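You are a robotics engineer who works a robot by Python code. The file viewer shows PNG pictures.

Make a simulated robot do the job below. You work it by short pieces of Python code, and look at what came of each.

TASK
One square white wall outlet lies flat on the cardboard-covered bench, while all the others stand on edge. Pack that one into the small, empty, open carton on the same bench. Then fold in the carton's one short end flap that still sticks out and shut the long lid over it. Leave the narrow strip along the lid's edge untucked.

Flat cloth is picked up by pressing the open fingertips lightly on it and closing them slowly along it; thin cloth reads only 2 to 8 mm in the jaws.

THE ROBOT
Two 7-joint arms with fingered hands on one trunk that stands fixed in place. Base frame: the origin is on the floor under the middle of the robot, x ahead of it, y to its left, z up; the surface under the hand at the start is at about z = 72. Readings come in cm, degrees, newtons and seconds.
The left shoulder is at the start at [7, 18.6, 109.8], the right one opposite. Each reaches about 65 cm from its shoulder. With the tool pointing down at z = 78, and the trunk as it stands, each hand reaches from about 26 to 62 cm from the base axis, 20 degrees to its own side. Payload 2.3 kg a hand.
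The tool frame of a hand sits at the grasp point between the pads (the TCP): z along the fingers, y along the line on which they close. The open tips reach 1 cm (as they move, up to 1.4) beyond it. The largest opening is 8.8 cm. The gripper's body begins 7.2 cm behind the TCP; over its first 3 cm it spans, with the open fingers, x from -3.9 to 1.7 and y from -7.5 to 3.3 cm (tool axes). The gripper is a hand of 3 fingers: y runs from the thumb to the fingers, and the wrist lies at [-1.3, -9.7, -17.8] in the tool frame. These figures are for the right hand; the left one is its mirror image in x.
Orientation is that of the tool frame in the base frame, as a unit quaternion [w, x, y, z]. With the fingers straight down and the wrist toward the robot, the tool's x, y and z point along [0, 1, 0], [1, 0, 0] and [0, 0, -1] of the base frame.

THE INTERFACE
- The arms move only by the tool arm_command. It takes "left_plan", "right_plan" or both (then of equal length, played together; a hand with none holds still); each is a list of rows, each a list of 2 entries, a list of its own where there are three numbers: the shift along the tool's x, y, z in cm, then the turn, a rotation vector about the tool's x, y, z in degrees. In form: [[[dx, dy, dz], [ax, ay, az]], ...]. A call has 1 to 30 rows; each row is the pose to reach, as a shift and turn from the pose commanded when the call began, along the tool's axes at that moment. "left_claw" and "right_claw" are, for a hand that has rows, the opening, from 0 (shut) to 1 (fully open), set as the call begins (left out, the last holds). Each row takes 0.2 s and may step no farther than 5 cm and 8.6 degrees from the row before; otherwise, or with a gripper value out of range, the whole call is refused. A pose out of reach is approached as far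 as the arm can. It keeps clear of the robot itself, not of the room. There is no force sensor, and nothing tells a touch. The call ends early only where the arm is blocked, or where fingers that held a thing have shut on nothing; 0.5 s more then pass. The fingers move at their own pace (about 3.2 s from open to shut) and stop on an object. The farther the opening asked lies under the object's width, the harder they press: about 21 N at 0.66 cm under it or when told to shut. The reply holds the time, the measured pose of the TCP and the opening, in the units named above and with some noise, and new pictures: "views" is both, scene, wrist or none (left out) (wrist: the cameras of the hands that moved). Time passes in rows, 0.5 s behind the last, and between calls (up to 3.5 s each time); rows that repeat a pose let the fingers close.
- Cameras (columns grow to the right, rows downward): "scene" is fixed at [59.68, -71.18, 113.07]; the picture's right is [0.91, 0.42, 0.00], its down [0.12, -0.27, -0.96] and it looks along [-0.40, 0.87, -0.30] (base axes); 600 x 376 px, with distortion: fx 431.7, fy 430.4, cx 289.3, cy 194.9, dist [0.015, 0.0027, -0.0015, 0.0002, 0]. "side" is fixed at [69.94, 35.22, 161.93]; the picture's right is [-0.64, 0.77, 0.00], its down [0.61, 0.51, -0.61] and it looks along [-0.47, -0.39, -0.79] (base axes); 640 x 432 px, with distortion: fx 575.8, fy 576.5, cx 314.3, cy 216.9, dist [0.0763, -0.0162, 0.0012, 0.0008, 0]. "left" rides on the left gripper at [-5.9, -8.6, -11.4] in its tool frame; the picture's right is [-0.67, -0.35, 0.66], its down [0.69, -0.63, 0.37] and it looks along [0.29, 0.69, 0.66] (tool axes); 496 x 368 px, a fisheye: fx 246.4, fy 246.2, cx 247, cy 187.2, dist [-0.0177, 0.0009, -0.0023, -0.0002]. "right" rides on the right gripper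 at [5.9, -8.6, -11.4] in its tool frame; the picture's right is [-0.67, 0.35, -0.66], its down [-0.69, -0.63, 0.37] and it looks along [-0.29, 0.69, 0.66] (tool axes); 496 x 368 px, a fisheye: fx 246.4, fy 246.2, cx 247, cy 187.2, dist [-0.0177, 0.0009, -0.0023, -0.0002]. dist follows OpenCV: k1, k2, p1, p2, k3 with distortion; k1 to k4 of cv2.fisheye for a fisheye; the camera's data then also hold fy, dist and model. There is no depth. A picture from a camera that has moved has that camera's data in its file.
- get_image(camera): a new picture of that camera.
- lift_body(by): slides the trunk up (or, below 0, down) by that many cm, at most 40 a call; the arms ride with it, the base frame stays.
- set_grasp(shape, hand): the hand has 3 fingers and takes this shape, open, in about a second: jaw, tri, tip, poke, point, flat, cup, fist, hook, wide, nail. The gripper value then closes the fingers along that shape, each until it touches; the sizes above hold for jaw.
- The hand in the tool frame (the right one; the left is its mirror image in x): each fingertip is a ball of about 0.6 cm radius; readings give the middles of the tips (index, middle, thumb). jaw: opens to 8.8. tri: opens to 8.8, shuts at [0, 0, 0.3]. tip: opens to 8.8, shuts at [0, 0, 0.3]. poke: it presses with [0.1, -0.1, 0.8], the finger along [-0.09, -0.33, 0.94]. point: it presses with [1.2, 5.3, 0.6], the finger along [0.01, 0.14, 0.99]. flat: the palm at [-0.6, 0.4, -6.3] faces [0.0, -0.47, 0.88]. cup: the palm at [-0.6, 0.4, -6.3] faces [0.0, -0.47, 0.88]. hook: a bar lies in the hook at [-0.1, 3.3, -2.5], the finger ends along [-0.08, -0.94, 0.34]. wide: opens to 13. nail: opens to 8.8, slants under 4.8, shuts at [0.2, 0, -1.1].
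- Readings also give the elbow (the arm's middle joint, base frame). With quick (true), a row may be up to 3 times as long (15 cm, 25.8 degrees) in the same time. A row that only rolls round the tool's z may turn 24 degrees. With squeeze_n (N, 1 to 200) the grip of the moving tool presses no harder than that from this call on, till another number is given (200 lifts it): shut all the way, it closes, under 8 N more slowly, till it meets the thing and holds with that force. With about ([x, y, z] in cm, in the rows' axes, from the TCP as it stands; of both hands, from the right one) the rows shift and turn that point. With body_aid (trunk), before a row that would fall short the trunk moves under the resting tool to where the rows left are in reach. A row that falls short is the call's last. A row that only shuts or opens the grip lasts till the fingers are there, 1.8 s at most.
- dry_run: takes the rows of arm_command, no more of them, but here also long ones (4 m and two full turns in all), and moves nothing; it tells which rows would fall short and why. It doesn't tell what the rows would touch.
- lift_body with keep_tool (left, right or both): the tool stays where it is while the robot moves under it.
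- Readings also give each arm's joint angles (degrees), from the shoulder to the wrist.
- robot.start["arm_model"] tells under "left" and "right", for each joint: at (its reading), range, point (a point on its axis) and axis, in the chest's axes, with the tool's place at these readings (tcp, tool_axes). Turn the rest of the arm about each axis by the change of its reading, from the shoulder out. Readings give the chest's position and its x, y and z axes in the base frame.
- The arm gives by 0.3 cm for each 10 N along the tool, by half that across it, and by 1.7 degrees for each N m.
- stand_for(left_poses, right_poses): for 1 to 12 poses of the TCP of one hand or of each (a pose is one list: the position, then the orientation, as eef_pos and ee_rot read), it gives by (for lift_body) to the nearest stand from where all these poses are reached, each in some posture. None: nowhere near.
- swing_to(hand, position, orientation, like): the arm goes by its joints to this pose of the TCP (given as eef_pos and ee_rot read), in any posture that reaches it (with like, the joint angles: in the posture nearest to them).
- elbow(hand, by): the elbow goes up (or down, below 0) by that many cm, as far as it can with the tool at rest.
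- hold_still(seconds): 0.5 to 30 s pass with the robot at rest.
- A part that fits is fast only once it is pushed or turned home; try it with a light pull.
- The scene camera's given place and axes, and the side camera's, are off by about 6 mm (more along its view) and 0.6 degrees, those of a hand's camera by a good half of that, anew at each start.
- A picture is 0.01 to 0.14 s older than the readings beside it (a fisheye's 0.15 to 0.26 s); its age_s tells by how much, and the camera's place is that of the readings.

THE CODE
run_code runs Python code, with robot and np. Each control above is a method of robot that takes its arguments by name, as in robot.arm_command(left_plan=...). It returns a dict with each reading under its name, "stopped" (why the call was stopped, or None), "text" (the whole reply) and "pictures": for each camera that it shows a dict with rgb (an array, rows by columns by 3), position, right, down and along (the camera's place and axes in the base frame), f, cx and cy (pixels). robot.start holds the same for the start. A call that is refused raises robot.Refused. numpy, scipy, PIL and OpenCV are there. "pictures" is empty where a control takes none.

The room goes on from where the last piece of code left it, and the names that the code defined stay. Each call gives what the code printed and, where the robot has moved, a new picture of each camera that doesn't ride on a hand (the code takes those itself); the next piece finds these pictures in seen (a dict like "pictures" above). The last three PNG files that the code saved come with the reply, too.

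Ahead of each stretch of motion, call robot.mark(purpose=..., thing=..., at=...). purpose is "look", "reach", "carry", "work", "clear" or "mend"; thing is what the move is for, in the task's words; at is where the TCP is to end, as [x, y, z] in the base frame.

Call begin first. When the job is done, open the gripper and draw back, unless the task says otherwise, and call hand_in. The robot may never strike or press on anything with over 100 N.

Request:
begin()

```text
The code runs in /workdir/runs/start0.
clock: 0.0
left_eef_pos: [37.1, 28.45, 122.19]
left_ee_rot: [0.001, 0.707, 0.708, -0.001]
left_gripper_width: 8.76
left_shape: jaw
left_fingertips: [[-0.51, 4.94, 0.18], [0.89, 5.03, 0.25], [0.03, -4.97, 0.13]]
left_joint angles: [164.2, 49.1, 60.2, 74.1, -67.6, -96.1, 20.0]
left_elbow: [12.94, 34.68, 125.3]
right_eef_pos: [44.79, -7.96, 112.11]
right_ee_rot: [-0.001, 0.707, 0.707, 0.0]
right_gripper_width: 8.76
right_shape: jaw
right_fingertips: [[0.45, 4.95, 0.18], [-0.92, 5.0, 0.31], [-0.02, -5.0, 0.08]]
right_joint angles: [168.1, -11.6, 9.6, 85.5, 0.4, -44.4, 14.8]
right_elbow: [13.67, -13.61, 131.07]
trunk travel left (down, up): [-65.6, 18.4]
chest position: [0.43, 0.22, 109.86]
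chest axes: [[1.0, -0.0002, -0.0036], [0.0002, 1.0, -0.0022], [0.0036, 0.0022, 1.0]]
at 0 s; pictures: scene, side
```

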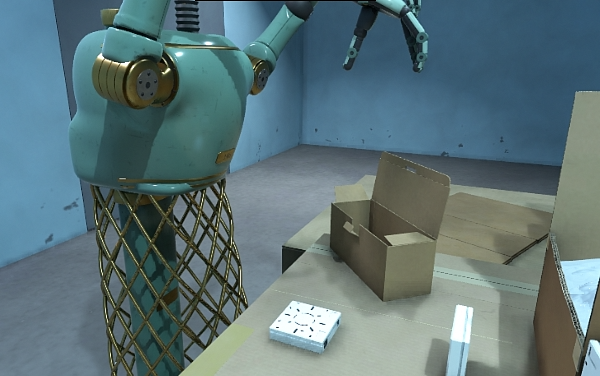

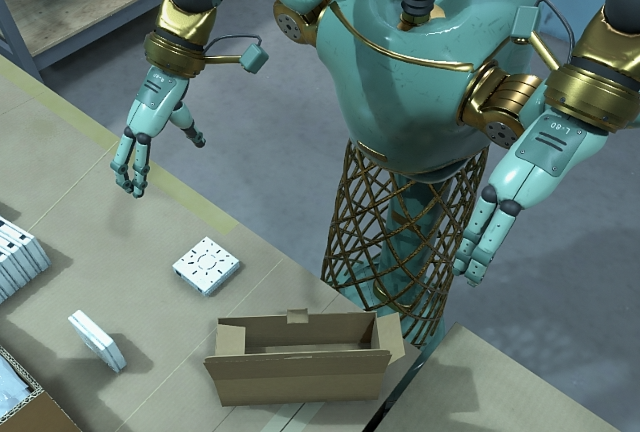

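```python
import numpy as np, cv2, json
from PIL import Image
print(robot.start.keys())
print(robot.start['arm_model'])
P={}
for c in ['scene','side','left','right']:
    r=robot.get_image(camera=c)
    P[c]=r['pictures'][c]
    print(c,{k:v for k,v in P[c].items() if k!='rgb'})
    Image.fromarray(P[c]['rgb']).save(f'{c}0.png')
def crop(rgb,box,s,name):
    im=Image.fromarray(rgb).crop(box); im=im.resize((im.width*s,im.height*s),Image.BICUBIC); im.save(name)
crop(P['left']['rgb'],(0,0,496,368),2,'a.png')
crop(P['right']['rgb'],(0,0,496,368),2,'b.png')
crop(P['side']['rgb'],(150,210,430,432),4,'c.png')
```

```text
dict_keys(['stopped', 'text', 'clock', 'left_eef_pos', 'left_ee_rot', 'left_gripper_width', 'left_shape', 'left_fingertips', 'left_joint angles', 'left_elbow', 'right_eef_pos', 'right_ee_rot', 'right_gripper_width', 'right_shape', 'right_fingertips', 'right_joint angles', 'right_elbow', 'trunk travel left (down, up)', 'chest position', 'chest axes', 'pictures', 'arm_model'])
{'left': {'at': [164.17, 49.1, 60.22, 74.11, -67.65, -96.1, 20.03], 'range': [[-66.0, 170.0], [-23.0, 147.0], [-147.0, 147.0], [2.0, 144.0], [-164.0, 164.0], [-115.0, 115.0], [-172.0, 172.0]], 'point': [[6.6, 12.98, 0.02], [6.6, 18.36, 0.04], [7.81, 23.53, 4.38], [12.14, 34.31, 15.65], [16.7, 34.03, 21.13], [26.45, 29.13, 30.48], [29.79, 29.15, 26.11]], 'axis': [[0.0, -1.0, -0.0022], [-0.963, -0.0006, 0.2693], [-0.1764, -0.7544, -0.6322], [0.7348, 0.3265, -0.5946], [-0.6783, 0.3411, -0.6508], [-0.2705, -0.9394, -0.2105], [-0.6073, -0.0031, 0.7944]], 'slides': [False, False, False, False, False, False, False], 'tcp': [36.26, 27.93, 12.76], 'tool_axes': [[-0.0017, 1.0, 0.0027], [1.0, 0.0016, 0.0069], [0.0069, 0.0027, -1.0]]}, 'right': {'at': [168.09, -11.62, 9.59, 85.53, 0.44, -44.39, 14.77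], 'range': [[-66.0, 170.0], [-23.0, 147.0], [-147.0, 147.0], [2.0, 144.0], [-164.0, 164.0], [-115.0, 115.0], [-172.0, 172.0]], 'point': [[6.6, -13.46, -0.03], [6.6, -18.83, -0.04], [7.96, -17.46, 6.54], [13.35, -13.89, 21.38], [20.2, -12.26, 22.56], [34.15, -9.69, 20.3], [37.49, -9.67, 15.93]], 'axis': [[0.0, -1.0, -0.0022], [0.9792, 0.0004, -0.2028], [0.1986, 0.1994, 0.9596], [-0.2034, 0.9661, -0.1586], [0.9713, 0.1787, -0.157], [0.2025, -0.9675, 0.1512], [0.6067, 0.0027, -0.7949]], 'slides': [False, False, False, False, False, False, False], 'tcp': [43.95, -8.36, 2.59], 'tool_axes': [[0.0001, 1.0, 0.0035], [1.0, -0.0001, 0.0062], [0.0062, 0.0035, -1.0]]}}
scene {'position': array([ 59.68, -71.18, 113.07]), 'right': array([0.9079, 0.4192, 0.    ]), 'down': array([ 0.1241, -0.2687, -0.9552]), 'along': array([-0.4004,  0.8672, -0.296 ]), 'f': 431.7, 'cx': 289.3, 'cy': 194.9, 'fy': 430.4, 'dist': array([ 0.015 ,  0.0027, -0.0015,  0.0002,  0.    ]), 'model': 'radial', 'age_s': 0.044}
side {'position': array([ 69.94,  35.22, 161.93]), 'right': array([-0.6401,  0.7683,  0.    ]), 'down': array([ 0.6081,  0.5067, -0.6111]), 'along': array([-0.4695, -0.3912, -0.7915]), 'f': 575.8, 'cx': 314.3, 'cy': 216.9, 'fy': 576.5, 'dist': array([ 0.0763, -0.0162,  0.0012,  0.0008,  0.    ]), 'model': 'radial', 'age_s': 0.029}
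left {'position': array([ 28.63,  22.64, 133.44]), 'right': array([-0.348 , -0.6716, -0.6541]), 'down': array([-0.6306,  0.684 , -0.3667]), 'along': array([ 0.6937,  0.2849, -0.6615]), 'f': 246.4, 'cx': 247.0, 'cy': 187.2, 'fy': 246.2, 'dist': array([-0.0177,  0.0009, -0.0023, -0.0002]), 'model': 'fisheye', 'age_s': 0.229}
right {'position': array([ 36.3 ,  -1.84, 123.69]), 'right': array([ 0.3498, -0.6698,  0.6551]), 'down': array([-0.6304, -0.6855, -0.3642]), 'along': array([ 0.693 , -0.2856, -0.662 ]), 'f': 246.4, 'cx': 247.0, 'cy': 187.2, 'fy': 246.2, 'dist': array([-0.0177,  0.0009, -0.0023, -0.0002]), 'model': 'fisheye', 'age_s': 0.186}
at 0 s; pictures: a.png, b.png, c.png
```

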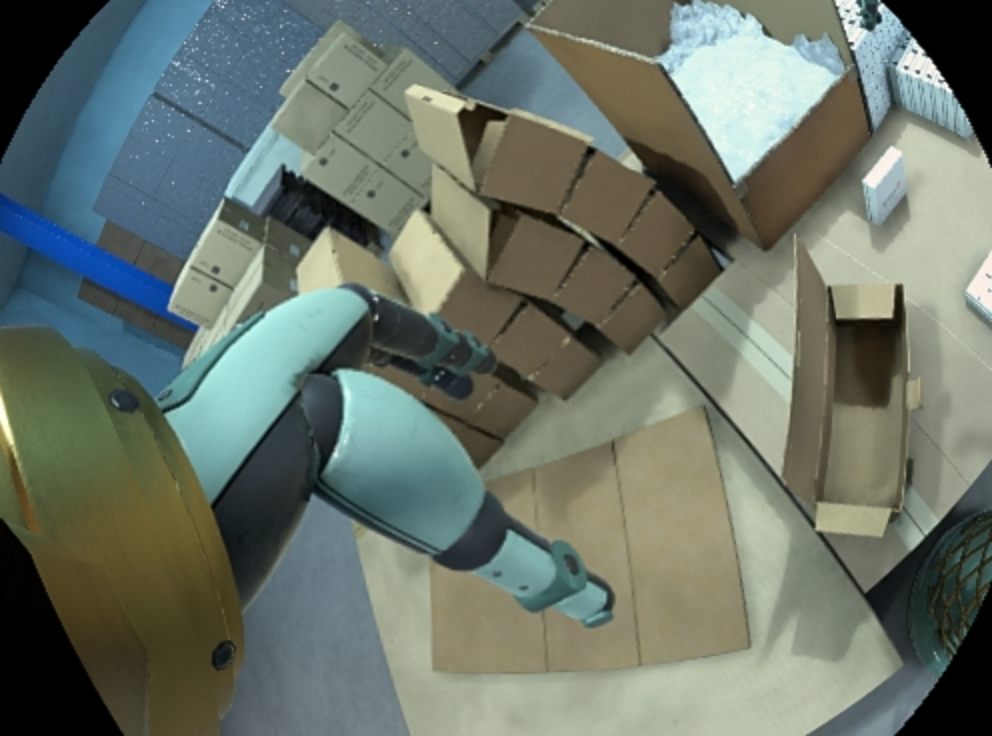

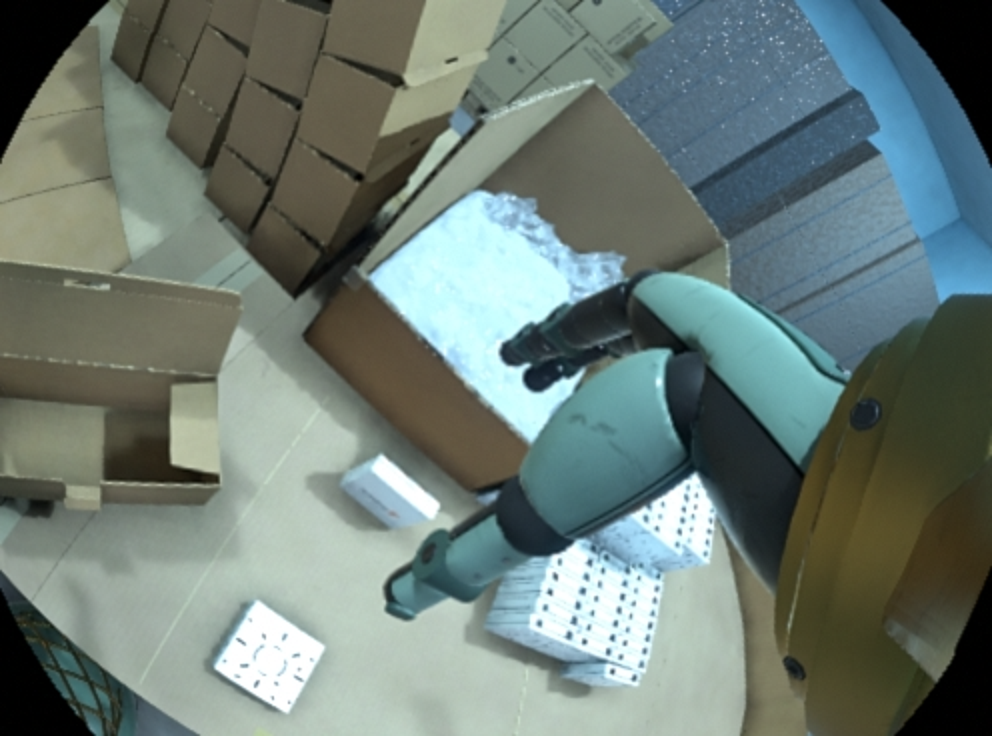

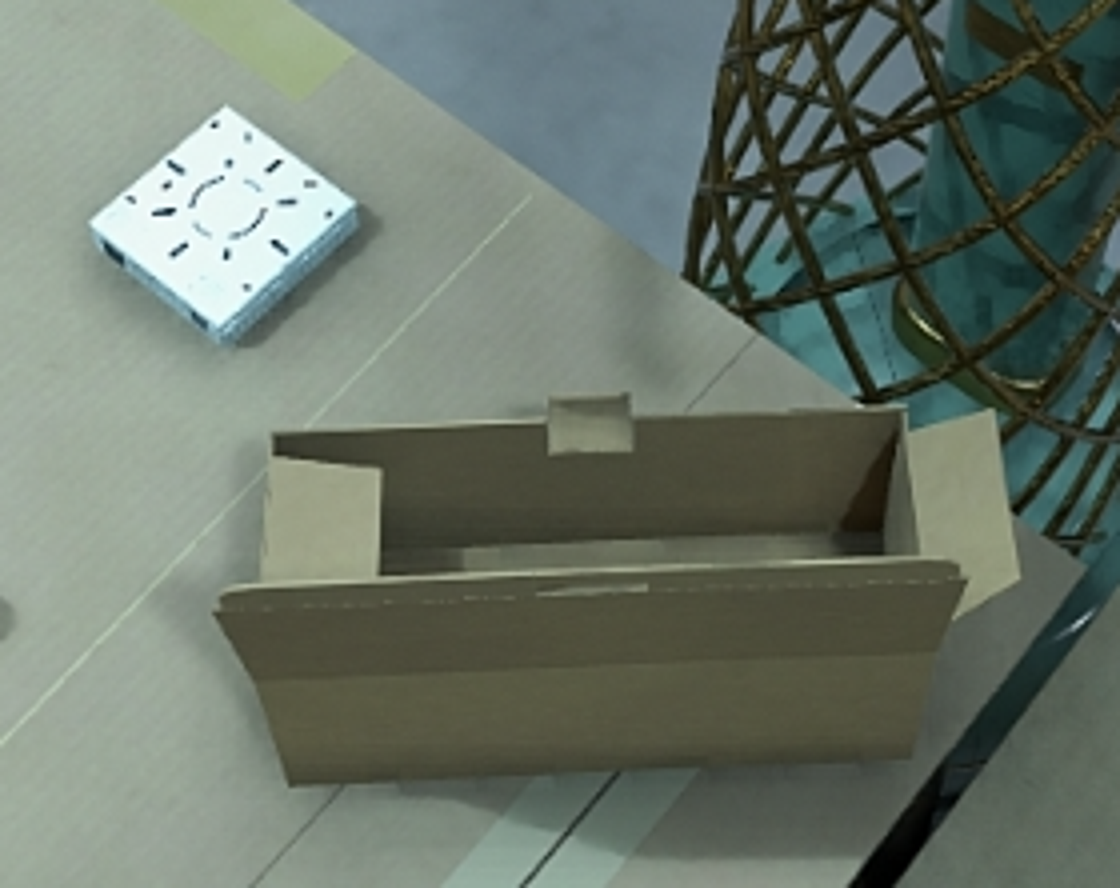

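```python
def avg(c,n=6):
    ims=[robot.get_image(camera=c)['pictures'][c] for _ in range(n)]
    p=dict(ims[-1]); p['rgb']=np.mean([i['rgb'].astype(float) for i in ims],0).round().astype(np.uint8)
    for k in ['position','right','down','along']: p[k]=np.mean([i[k] for i in ims],0)
    return p
for c in P: P[c]=avg(c,4)
crop(P['scene']['rgb'],(310,135,470,315),6,'a.png')
crop(P['left']['rgb'],(370,105,496,285),6,'b.png')
crop(P['right']['rgb'],(0,115,190,368),5,'c.png')
```

```text
at 0 s; pictures: a.png, b.png, c.png
```

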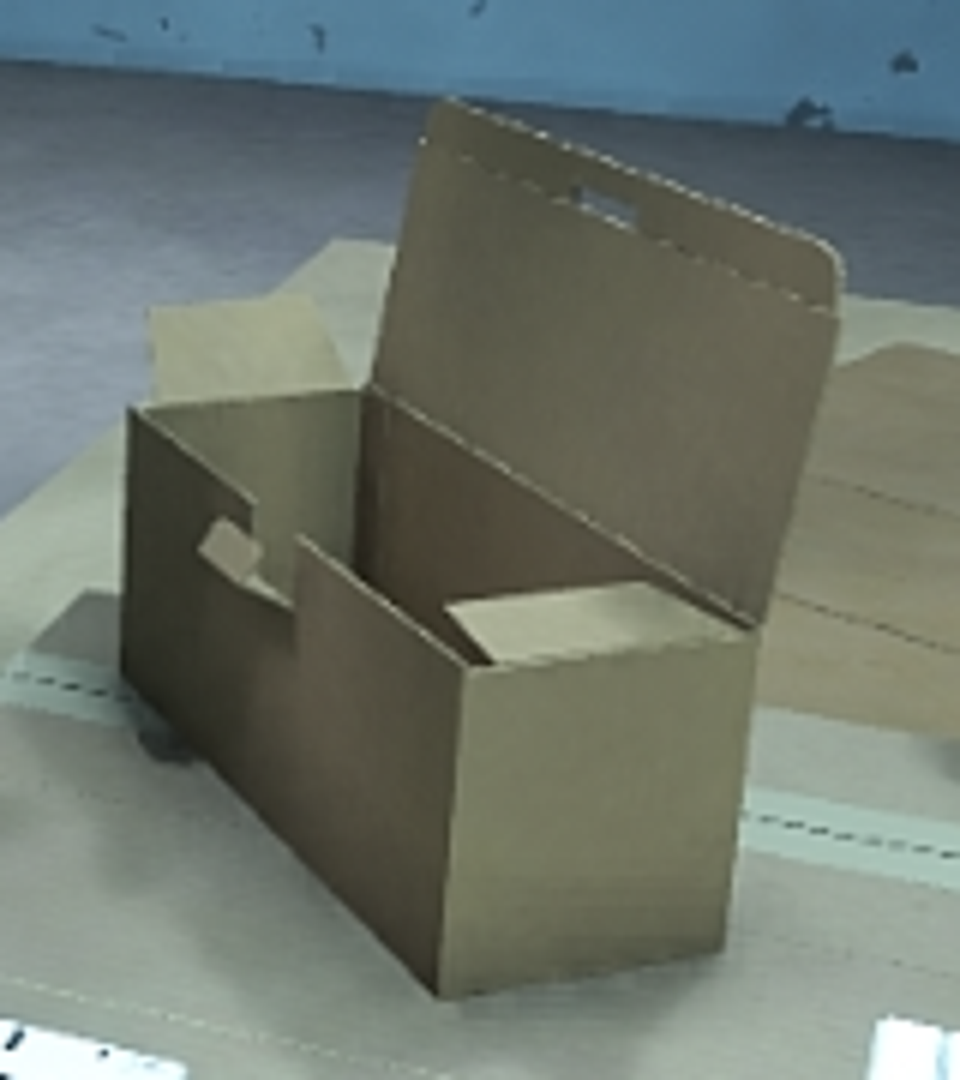

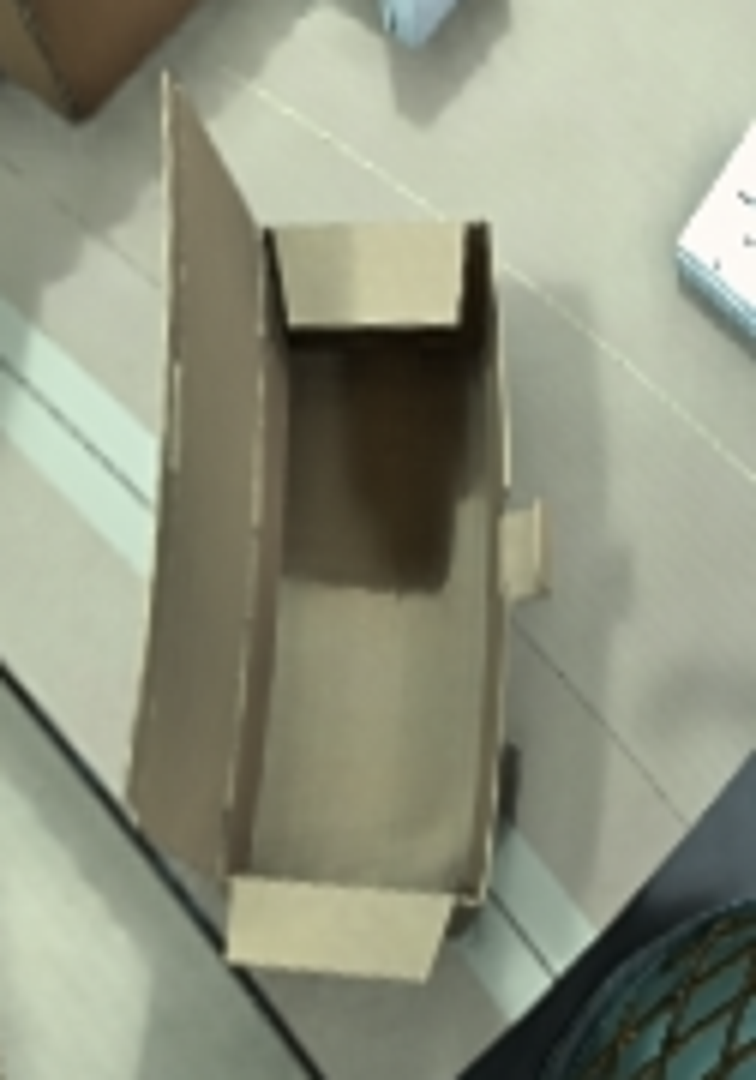

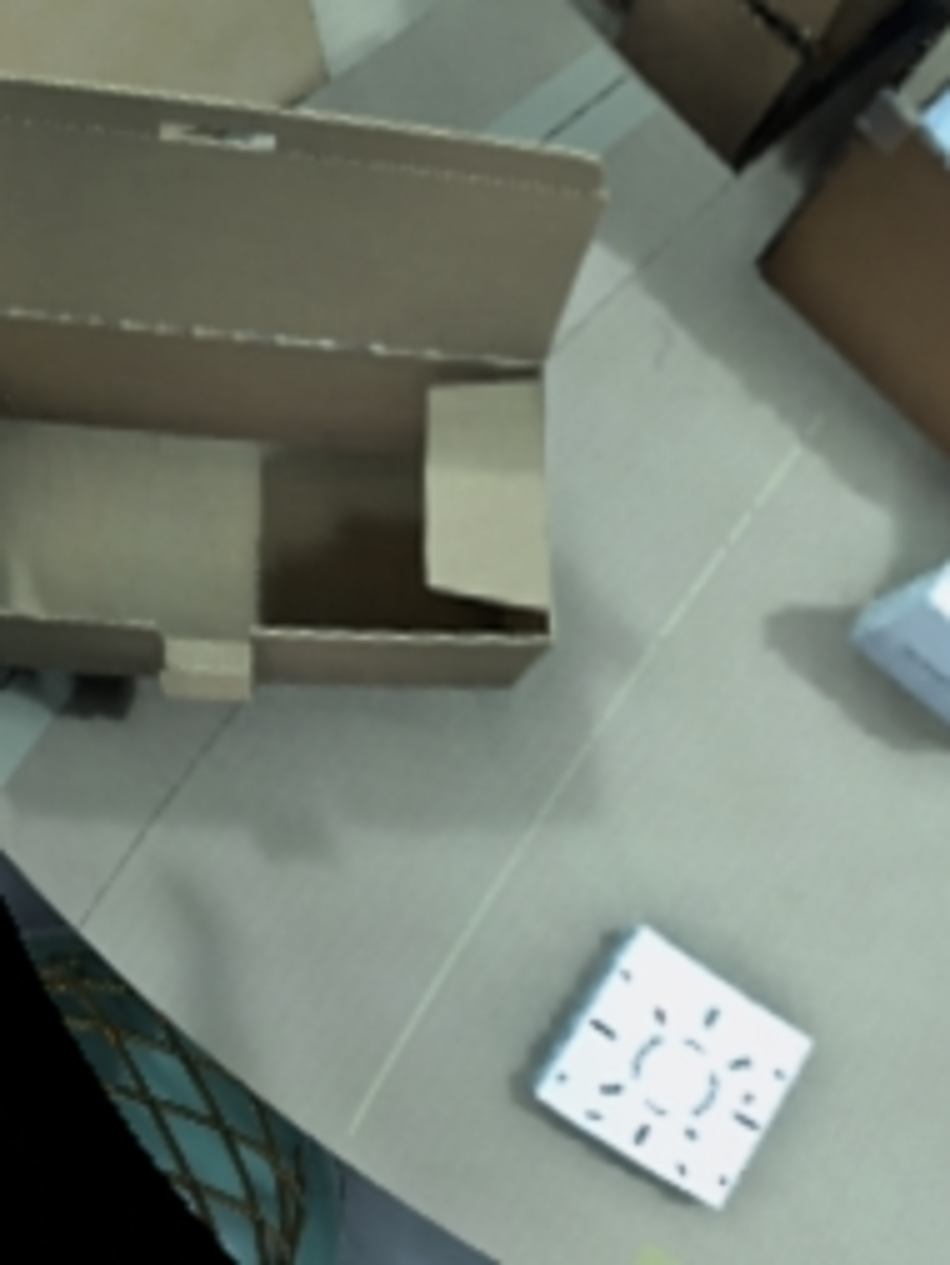

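```python
crop(P['scene']['rgb'],(255,285,355,365),10,'a.png')
crop(P['side']['rgb'],(160,225,260,305),10,'b.png')
crop(P['side']['rgb'],(195,295,415,415),6,'c.png')
```

```text
at 0 s; pictures: a.png, b.png, c.png
```

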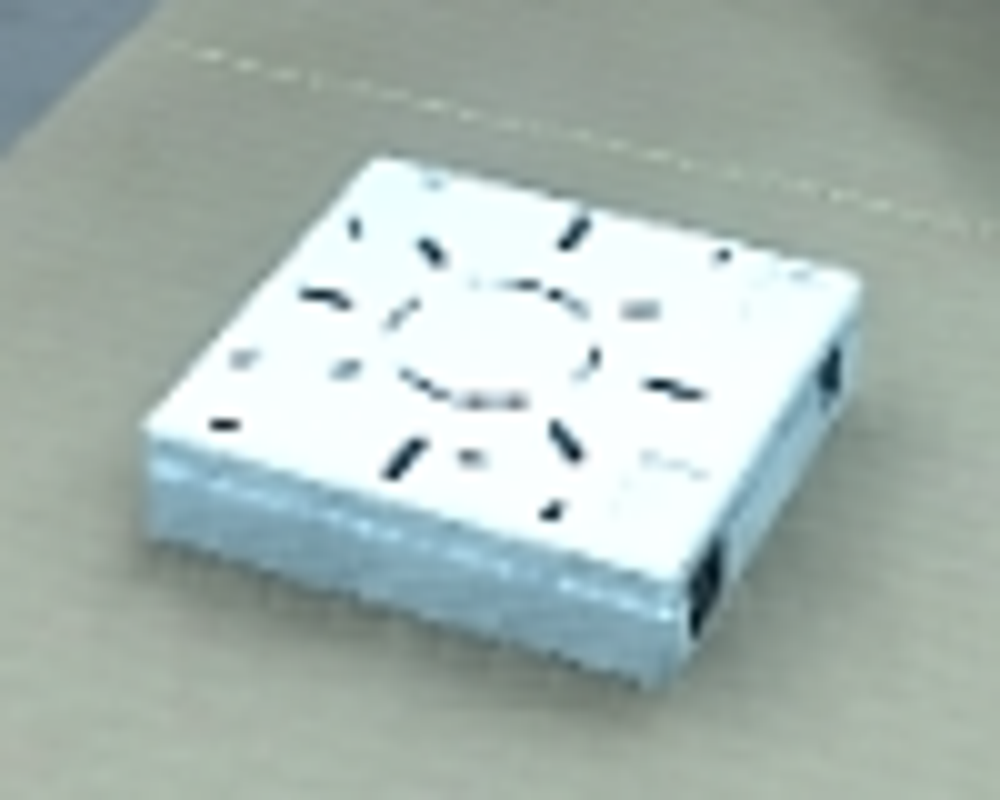

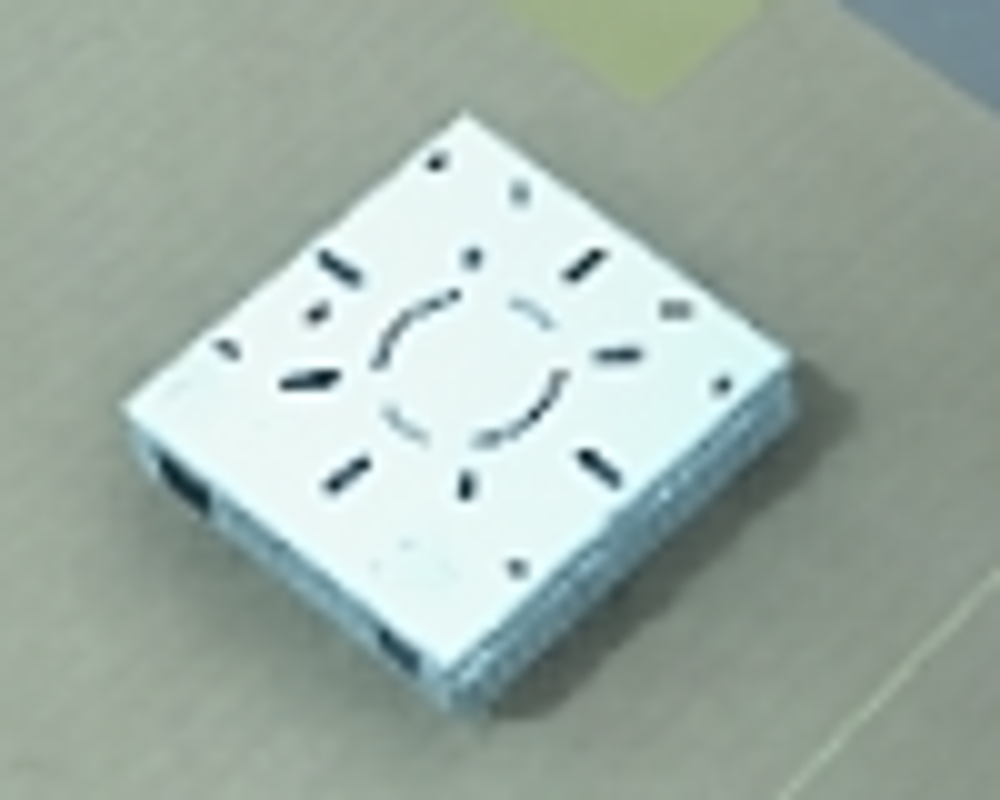

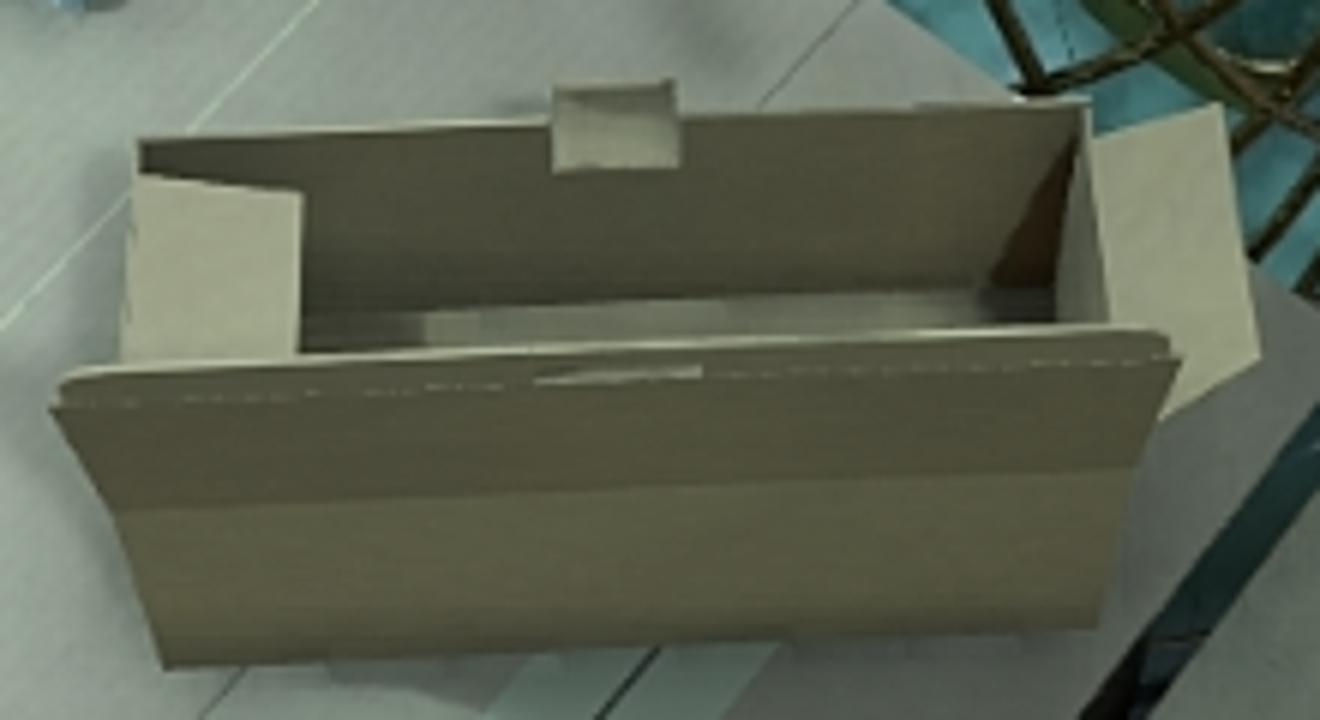

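```python
from scipy.spatial.transform import Rotation as Rot
from scipy.optimize import least_squares
np.set_printoptions(precision=2,suppress=True,linewidth=160)
def camR(p):
    M=np.array([p['right'],p['down'],p['along']],float); U,_,Vt=np.linalg.svd(M); return U@Vt
def proj(p,X,d=None):
    X=np.atleast_2d(np.array(X,float)); R=camR(p); t=np.array(p['position'],float)
    Xc=(X-t)@R.T
    if d is not None: Xc=(Xc-d[:3])@Rot.from_rotvec(np.radians(d[3:])).as_matrix()
    K=np.array([[p['f'],0,p['cx']],[0,p['fy'],p['cy']],[0,0,1.]])
    if p['model']=='fisheye':
        r=np.hypot(Xc[:,0],Xc[:,1]); th=np.arctan2(r,Xc[:,2]); k=p['dist']
        td=th*(1+k[0]*th**2+k[1]*th**4+k[2]*th**6+k[3]*th**8)
        return np.c_[p['f']*td*Xc[:,0]/r+p['cx'],p['fy']*td*Xc[:,1]/r+p['cy']]
    return cv2.projectPoints(Xc.reshape(-1,1,3),np.zeros(3),np.zeros(3),K,np.array(p['dist'],float))[0].reshape(-1,2)
def px(o,s): return lambda u,v:(o[0]+u/s-0.5,o[1]+v/s-0.5)
sc1=px((255,285),10); sd1=px((160,225),10); sc=px((310,135),6); sd=px((195,295),6); lf=px((370,105),6); rt=px((0,115),5)
obs={
'O1':dict(scene=sc1(143,428),side=sd1(465,110),right=rt(718,1207)),
'O2':dict(scene=sc1(678,582),side=sd1(122,408),right=rt(813,1043)),
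'O3':dict(scene=sc1(864,275),side=sd1(443,677),right=rt(643,925),left=lf(679,245)),
'O4':dict(scene=sc1(375,155),side=sd1(793,357),right=rt(536,1092)),
'A':dict(scene=sc(468,670),side=sd(138,140),left=lf(487,222),right=rt(551,640)),
'B':dict(scene=sc(757,628),side=sd(113,513),left=lf(262,228),right=rt(546,362)),
'C':dict(scene=sc(130,405),side=sd(1090,101),left=lf(484,902)),
'D':dict(scene=sc(372,386),side=sd(1137,467),left=lf(222,880)),
'Ab':dict(scene=sc(441,998),right=rt(512,686)),
'Bb':dict(scene=sc(724,950),side=sd(165,669)),
'LR':dict(scene=sc(838,315),side=sd(50,408),right=rt(606,195)),
'LL':dict(scene=sc(422,140),side=sd(1181,359)),
'FLf':dict(scene=sc(149,309),side=sd(1220,101),left=lf(427,982)),
'FLb':dict(scene=sc(307,294),side=sd(1260,356),left=lf(226,962)),
'FRf':dict(scene=sc(446,606),side=sd(303,194),left=lf(460,325),right=rt(427,584)),
'FRb':dict(scene=sc(645,582),left=lf(289,325),right=rt(428,387)),
}
cams=['scene','side','left','right']; names=list(obs)
sig={'scene':[.35,.35,.6,.35,.35,.35],'side':[.35,.35,.6,.35,.35,.35],'left':[.2,.2,.3,.22,.22,.22],'right':[.2,.2,.3,.22,.22,.22]}
def res(x):
    D=x[:24].reshape(4,6); X=x[24:].reshape(-1,3); r=[]
    for i,c in enumerate(cams): r+=list(D[i]/sig[c])
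    for j,n in enumerate(names):
        for c,uv in obs[n].items(): r+=list((proj(P[c],X[j],D[cams.index(c)])[0]-uv)/0.4)
    return np.array(r)
s=least_squares(res,np.r_[np.zeros(24),np.tile([40,0,80],len(names))])
DC=dict(zip(cams,s.x[:24].reshape(4,6))); X=dict(zip(names,s.x[24:].reshape(-1,3)))
print(DC, np.sqrt(np.mean(s.fun[24:]**2)))
for n in names: print(n,X[n])
for a,b in [('O1','O2'),('O2','O3'),('O3','O4'),('O4','O1'),('A','B'),('C','D'),('A','C'),('B','D'),('A','Ab'),('B','LR'),('D','LL')]:
    d=X[b]-X[a]; print(a,b,round(np.linalg.norm(d),2),round(np.degrees(np.arctan2(d[1],d[0])),1))
```

```text
{'scene': array([ 0.13,  0.19,  0.12, -0.14,  0.11, -0.05]), 'side': array([ 0.19, -0.07,  0.15,  0.23,  0.11,  0.29]), 'left': array([-0.13, -0.15, -0.14,  0.09, -0.06, -0.25]), 'right': array([-0.1 ,  0.1 ,  0.05, -0.11, -0.16,  0.08])} 0.6577955074365032
O1 [ 33.49 -21.15  74.19]
O2 [ 42.03 -21.17  74.11]
O3 [ 42.1  -12.61  74.15]
O4 [ 33.54 -12.58  74.17]
A [46.77 -2.96 82.73]
B [53.92  3.5  82.75]
C [30.47 15.06 82.9 ]
D [37.64 21.52 82.71]
Ab [46.78 -3.12 72.22]
Bb [53.91  3.35 72.17]
LR [55.03  4.61 92.15]
LL [38.87 22.55 92.15]
FLf [29.87 18.3  85.72]
FLb [34.81 22.79 85.74]
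FRf [45.18  1.32 82.77]
FRb [50.26  5.84 82.71]
O1 O2 8.54 -0.1
O2 O3 8.56 89.5
O3 O4 8.56 179.8
O4 O1 8.57 -90.4
A B 9.64 42.1
C D 9.65 42.0
A C 24.3 132.1
B D 24.29 132.1
A Ab 10.51 -85.8
B LR 9.53 45.4
D LL 9.58 40.0
at 0 s; pictures: none, as the robot has not moved
```

```python
ang=np.radians(132.1); U=np.array([np.cos(ang),np.sin(ang),0]); V=np.array([np.sin(ang),-np.cos(ang),0]); Z=np.array([0,0,1.])
C0=(X['A']+X['B']+X['C']+X['D'])/4; C0[2]=0; A0=C0-12.15*U-4.82*V
def cw(u,v,z): return A0+u*U+v*V+z*Z
def wc(p): p=np.array(p)-A0; return np.array([p@U,p@V,p@Z])
for n in names: print(n,wc(X[n]))
OC=(X['O1']+X['O2']+X['O3']+X['O4'])/4; print(OC)
def Rdown(yaw):
    y=np.array([np.cos(np.radians(yaw)),np.sin(np.radians(yaw)),0]); z=-Z; return np.c_[np.cross(y,z),y,z]
def q(R): x=Rot.from_matrix(R).as_quat(); return [x[3],x[0],x[1],x[2]]
def Rq(qq): return Rot.from_quat([qq[1],qq[2],qq[3],qq[0]]).as_matrix()
def pose(p,R): return [float(a) for a in list(p)+q(R)]
g=np.array([OC[0],OC[1],73.4])
for nm,kw in [('L -90',dict(left_poses=[pose(g,Rdown(-90))])),('L 0',dict(left_poses=[pose(g,Rdown(0))])),
  ('L in',dict(left_poses=[pose(cw(11.5,4.82,73.6),Rdown(-47.9))])),
  ('L all',dict(left_poses=[pose(g,Rdown(-90)),pose(g+14*Z,Rdown(-90)),pose(cw(11.5,4.82,88),Rdown(-47.9)),pose(cw(11.5,4.82,73.6),Rdown(-47.9))])),
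  ('R 90',dict(right_poses=[pose(g,Rdown(90))])),('R in',dict(right_poses=[pose(cw(16.5,4.82,73.6),Rdown(132.1))])),('R in2',dict(right_poses=[pose(cw(13,4.82,73.6),Rdown(132.1))]))]:
    try: print(nm,robot.stand_for(**kw)['text'])
    except Exception as e: print(nm,e)
crop(P['side']['rgb'],(90,0,290,210),5,'a.png')
crop(P['side']['rgb'],(430,0,640,300),4,'b.png')
crop(P['scene']['rgb'],(0,0,600,376),2,'c.png')
```

```text
O1 [ -4.59 -22.05  74.19]
O2 [-10.33 -15.72  74.11]
O3 [-4.03 -9.93 74.15]
O4 [  1.74 -16.26  74.17]
A [ 0.01  0.01 82.73]
B [ 0.    9.64 82.75]
C [24.31 -0.01 82.9 ]
D [24.29  9.64 82.71]
Ab [-0.12 -0.09 72.22]
Bb [-0.09  9.53 72.17]
LR [ 0.09 11.21 92.15]
LL [24.23 11.24 92.15]
FLf [27.11  1.71 85.72]
FLb [27.13  8.39 85.74]
FRf [ 4.25  1.69 82.77]
FRb [ 4.2   8.49 82.71]
[ 37.79 -16.88  74.16]
L -90 by: None
L 0 by: None
L in by: 0.0
L all by: None
R 90 by: -10.0
R in by: None
R in2 by: None
at 0 s; pictures: scene, side, a.png, b.png, c.png
```

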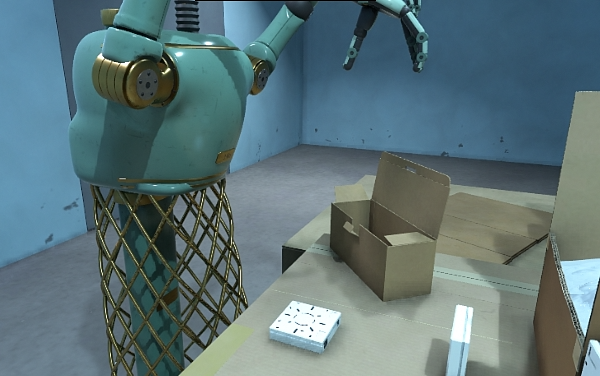

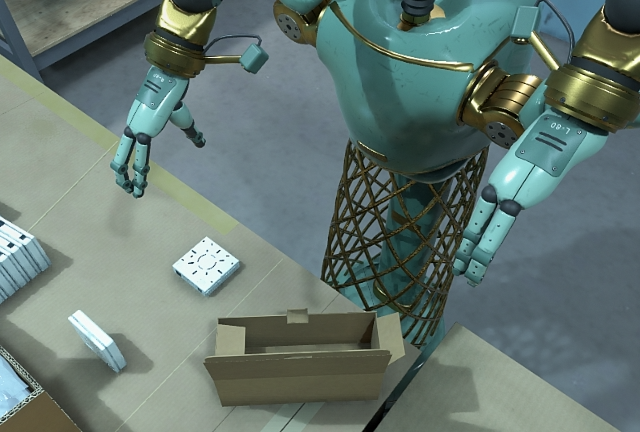

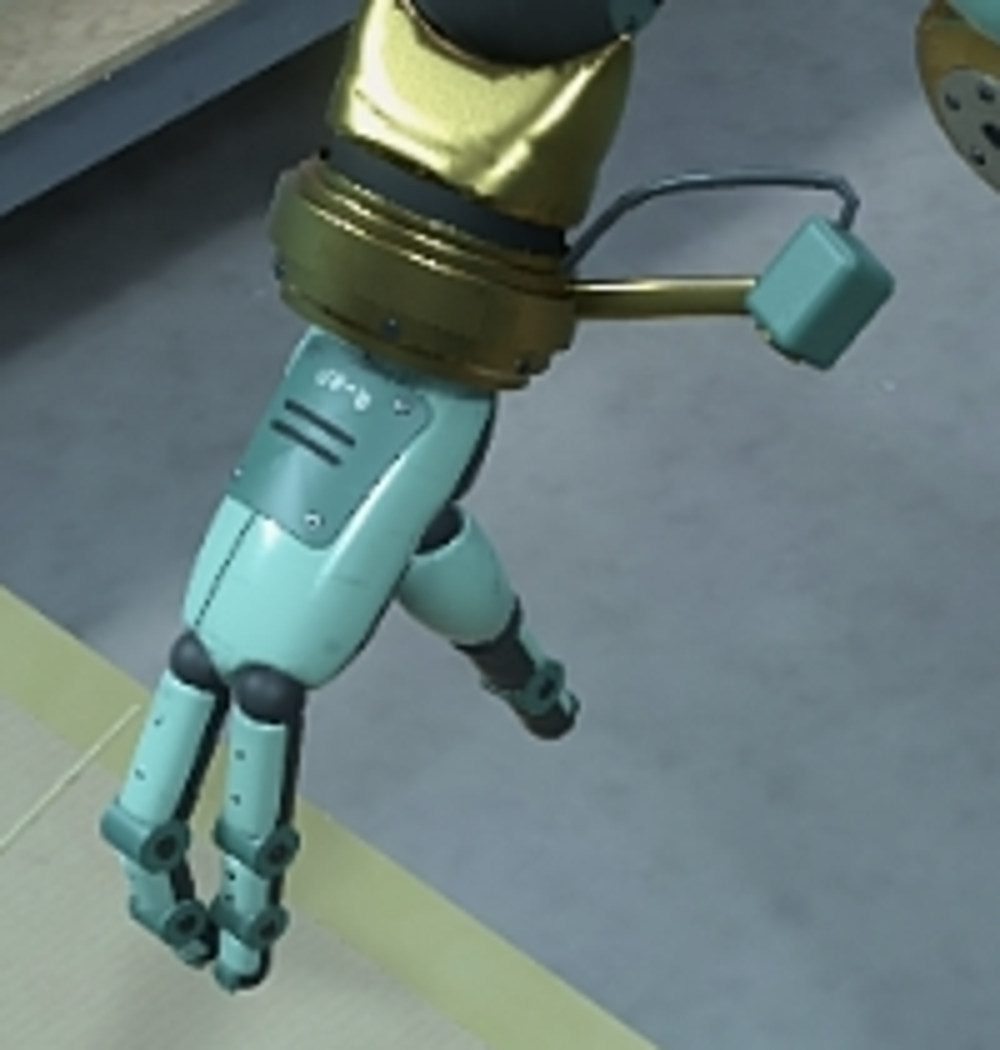

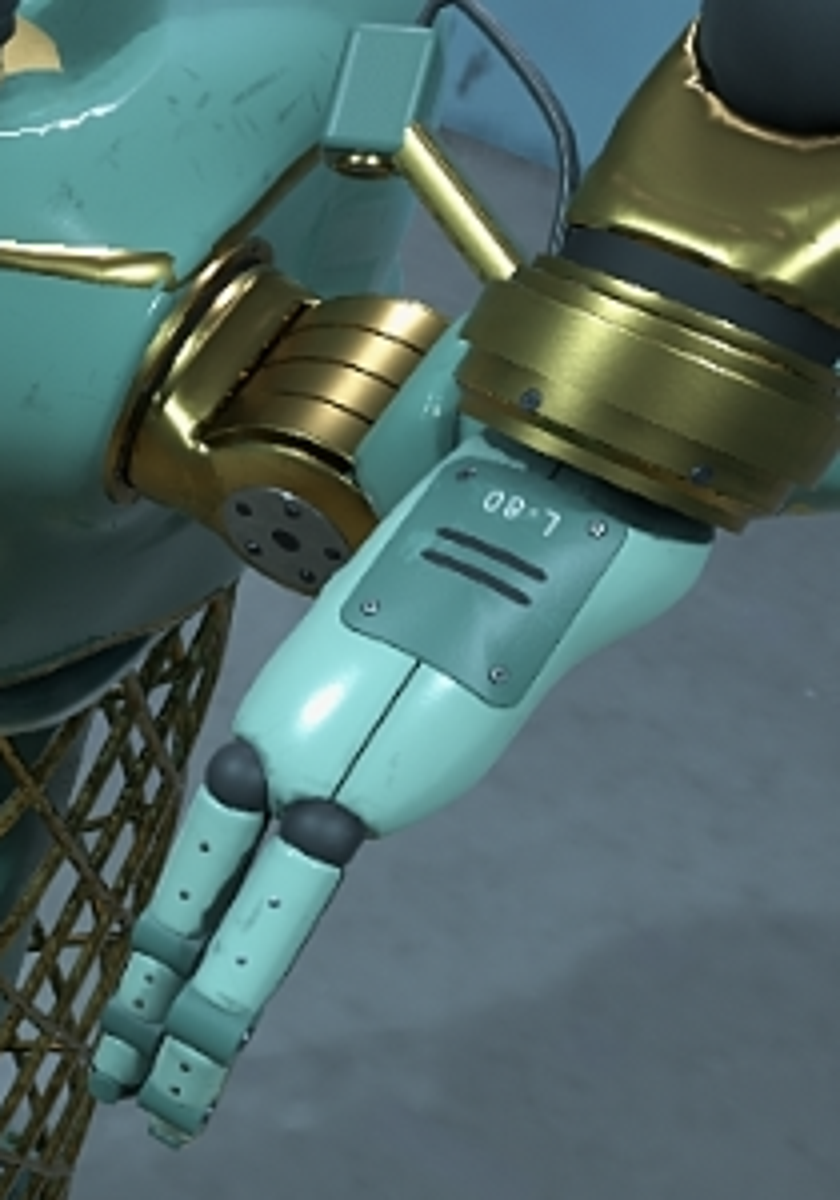

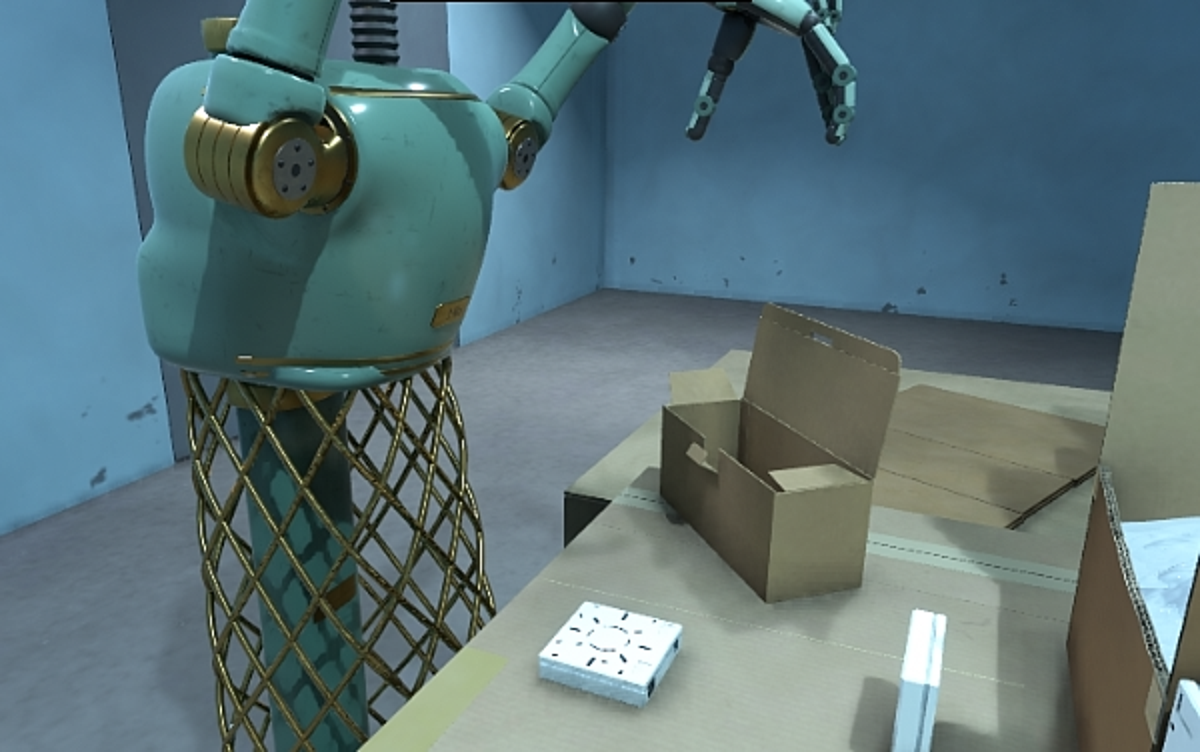

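```python
ST=robot.start
cur={h:(np.array(ST[h+'_eef_pos']),Rq(ST[h+'_ee_rot'])) for h in ['left','right']}
def rel(h,poses):
    p0,R0=cur[h]
    return [[[float(a) for a in R0.T@(np.array(p)-p0)],[float(a) for a in np.degrees(Rot.from_matrix(R0.T@R).as_rotvec())]] for p,R in poses]
def dry(h,poses):
    try: return robot.dry_run(**{h+'_plan':rel(h,poses)})['text']
    except Exception as e: return 'REF '+str(e)
print(dry('left',[(g+25*Z+np.array([0,20,0]),Rdown(-60)),(g+15*Z,Rdown(-90)),(g,Rdown(-90))]))
def sf(h,ps):
    return robot.stand_for(**{h+'_poses':[pose(p,R) for p,R in ps]})['by']
def Rx(a): return Rot.from_euler('x',a,degrees=True).as_matrix()
def Ry(a): return Rot.from_euler('y',a,degrees=True).as_matrix()
def Rz(a): return Rot.from_euler('z',a,degrees=True).as_matrix()
for dy in [0,2,4,6,8,10]:
    print('L dy',dy,[(ry,sf('left',[(g+np.array([0,dy,0]),Rdown(-90)@Ry(ry))])) for ry in [-15,0,15,30]])
for u in [9,11,13,15]:
    print('R u',u,[(yw,sf('right',[(cw(u,4.82,73.6),Rdown(yw))])) for yw in [-47.9,0,42.1,70,90,110,132.1]])
print([(yw,sf('right',[(g,Rdown(yw))])) for yw in [-90,0,90,180]])
```

```text
left hand would fall short: row 3 (row 3: the arm would meet the robot's body; short by 3.6 cm and 0.0 degrees; the last pose is in reach with the trunk moved by -5.0 cm; with body_aid the robot looks for a place from which the rows are in reach)
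left fingertips at the last pose, as now bent (base frame): [[37.2, -21.8, 73.1], [38.6, -21.9, 73.0], [37.7, -11.9, 73.2]]
L dy 0 [(-15, None), (0, None), (15, -20.0), (30, -20.0)]
L dy 2 [(-15, None), (0, -10.0), (15, -20.0), (30, -10.0)]
L dy 4 [(-15, None), (0, -20.0), (15, -20.0), (30, -10.0)]
L dy 6 [(-15, -20.0), (0, -20.0), (15, -10.0), (30, -10.0)]
L dy 8 [(-15, -20.0), (0, -20.0), (15, -10.0), (30, 0.0)]
L dy 10 [(-15, -20.0), (0, -20.0), (15, -10.0), (30, 0.0)]
R u 9 [(-47.9, None), (0, -10.0), (42.1, -20.0), (70, -20.0), (90, -20.0), (110, None), (132.1, None)]
R u 11 [(-47.9, None), (0, -10.0), (42.1, -20.0), (70, -20.0), (90, -20.0), (110, None), (132.1, None)]
R u 13 [(-47.9, None), (0, -10.0), (42.1, -20.0), (70, -20.0), (90, -20.0), (110, None), (132.1, None)]
R u 15 [(-47.9, None), (0, -10.0), (42.1, -20.0), (70, -20.0), (90, -20.0), (110, None), (132.1, None)]
[(-90, -10.0), (0, 0.0), (90, -10.0), (180, -20.0)]
at 0 s; pictures: scene, side
```

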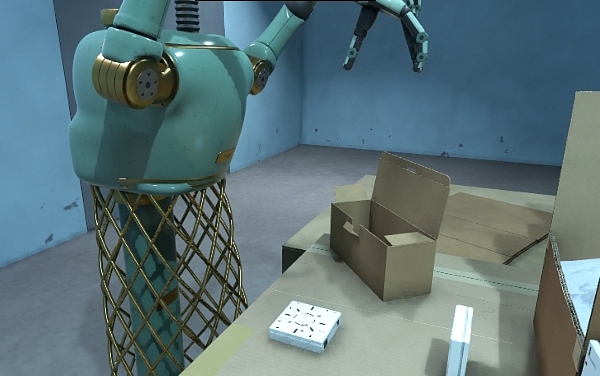

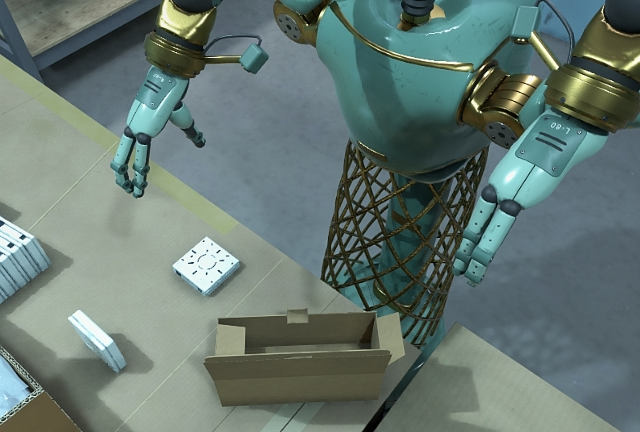

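```python
def overlay(p,d,box,s,name,pts=(),lines=()):
    im=np.array(Image.fromarray(p['rgb']).crop(box).resize(((box[2]-box[0])*s,(box[3]-box[1])*s),Image.BICUBIC))
    f=lambda Xs:((proj(p,Xs,d)+0.5-np.array(box[:2]))*s)
    for L in lines:
        L=np.array(L); LL=np.vstack([np.linspace(L[i],L[i+1],8) for i in range(len(L)-1)])
        cv2.polylines(im,[f(LL).round().astype(np.int32)],False,(255,60,60),1,cv2.LINE_AA)
    for x in pts: cv2.circle(im,tuple(int(a) for a in f(x)[0].round()),3,(255,255,0),-1)
    Image.fromarray(im).save(name)
p0,R0=cur['left']
T=lambda x:p0+R0@np.array(x)
overlay(P['scene'],DC['scene'],(325,0,445,90),10,'a.png',pts=[T(t) for t in ST['left_fingertips']],lines=[[T([0,-4.3,1.2]),T([0,-4.3,-0.8]),T([0,4.3,-0.8]),T([0,4.3,1.2]),T([0,-4.3,1.2])]])
def ring(h,s,r,cp=None):
    p0,R0=cp or cur[h]; c=np.array([1.3 if h=='left' else -1.3,-9.7,-17.8])+s*np.array([0,.6,.8])
    return [p0+R0@(c+r*(np.cos(a)*np.array([1,0,0])+np.sin(a)*np.array([0,.8,-.6]))) for a in np.linspace(0,2*np.pi,25)]
overlay(P['side'],DC['side'],(90,0,290,210),5,'b.png',pts=[cur['right'][0]+cur['right'][1]@np.array(t) for t in ST['right_fingertips']]+[P['right']['position']],lines=[ring('right',7.8,3.15),ring('right',5.5,3.15)])
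for dz in [6,8,10,13,16]:
    L=[(np.array([34,0,104-0])+dz*Z,Rdown(-55)),(g+(10+dz)*Z,Rdown(-90)),(g+dz*Z+np.array([.5,-.5,-.3]),Rdown(-90)),(g+(14+dz)*Z,Rdown(-90)),(cw(11.5,4.82,87+dz),Rdown(-47.9)),(cw(11.5,4.82,73.5+dz),Rdown(-47.9))]
    Rr=[(np.array([40,-32,112.]),Rdown(0))]*len(L)
    print(dz,robot.dry_run(left_plan=rel('left',L),right_plan=rel('right',Rr))['text'])
```

```text
6 every row is in reach
left fingertips at the last pose, as now bent (base frame): [[45.5, 4.8, 79.3], [46.6, 5.7, 79.2], [39.2, 12.5, 79.4]]
right fingertips at the last pose, as now bent (base frame): [[44.7, -31.5, 111.8], [44.8, -32.9, 111.7], [34.8, -32.0, 111.9]]
8 every row is in reach
left fingertips at the last pose, as now bent (base frame): [[45.5, 4.8, 81.3], [46.6, 5.7, 81.2], [39.2, 12.5, 81.4]]
right fingertips at the last pose, as now bent (base frame): [[44.7, -31.5, 111.8], [44.8, -32.9, 111.7], [34.8, -32.0, 111.9]]
10 every row is in reach
left fingertips at the last pose, as now bent (base frame): [[45.5, 4.8, 83.3], [46.6, 5.7, 83.2], [39.2, 12.5, 83.4]]
right fingertips at the last pose, as now bent (base frame): [[44.7, -31.5, 111.8], [44.8, -32.9, 111.7], [34.8, -32.0, 111.9]]
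13 every row is in reach
left fingertips at the last pose, as now bent (base frame): [[45.5, 4.8, 86.3], [46.6, 5.6, 86.2], [39.2, 12.5, 86.4]]
right fingertips at the last pose, as now bent (base frame): [[44.7, -31.5, 111.8], [44.8, -32.9, 111.7], [34.8, -32.0, 111.9]]
16 every row is in reach
left fingertips at the last pose, as now bent (base frame): [[45.5, 4.8, 89.3], [46.6, 5.6, 89.2], [39.2, 12.5, 89.4]]
right fingertips at the last pose, as now bent (base frame): [[44.7, -31.5, 111.8], [44.8, -32.9, 111.7], [34.8, -32.0, 111.9]]
at 0 s; pictures: scene, side, a.png, b.png
```

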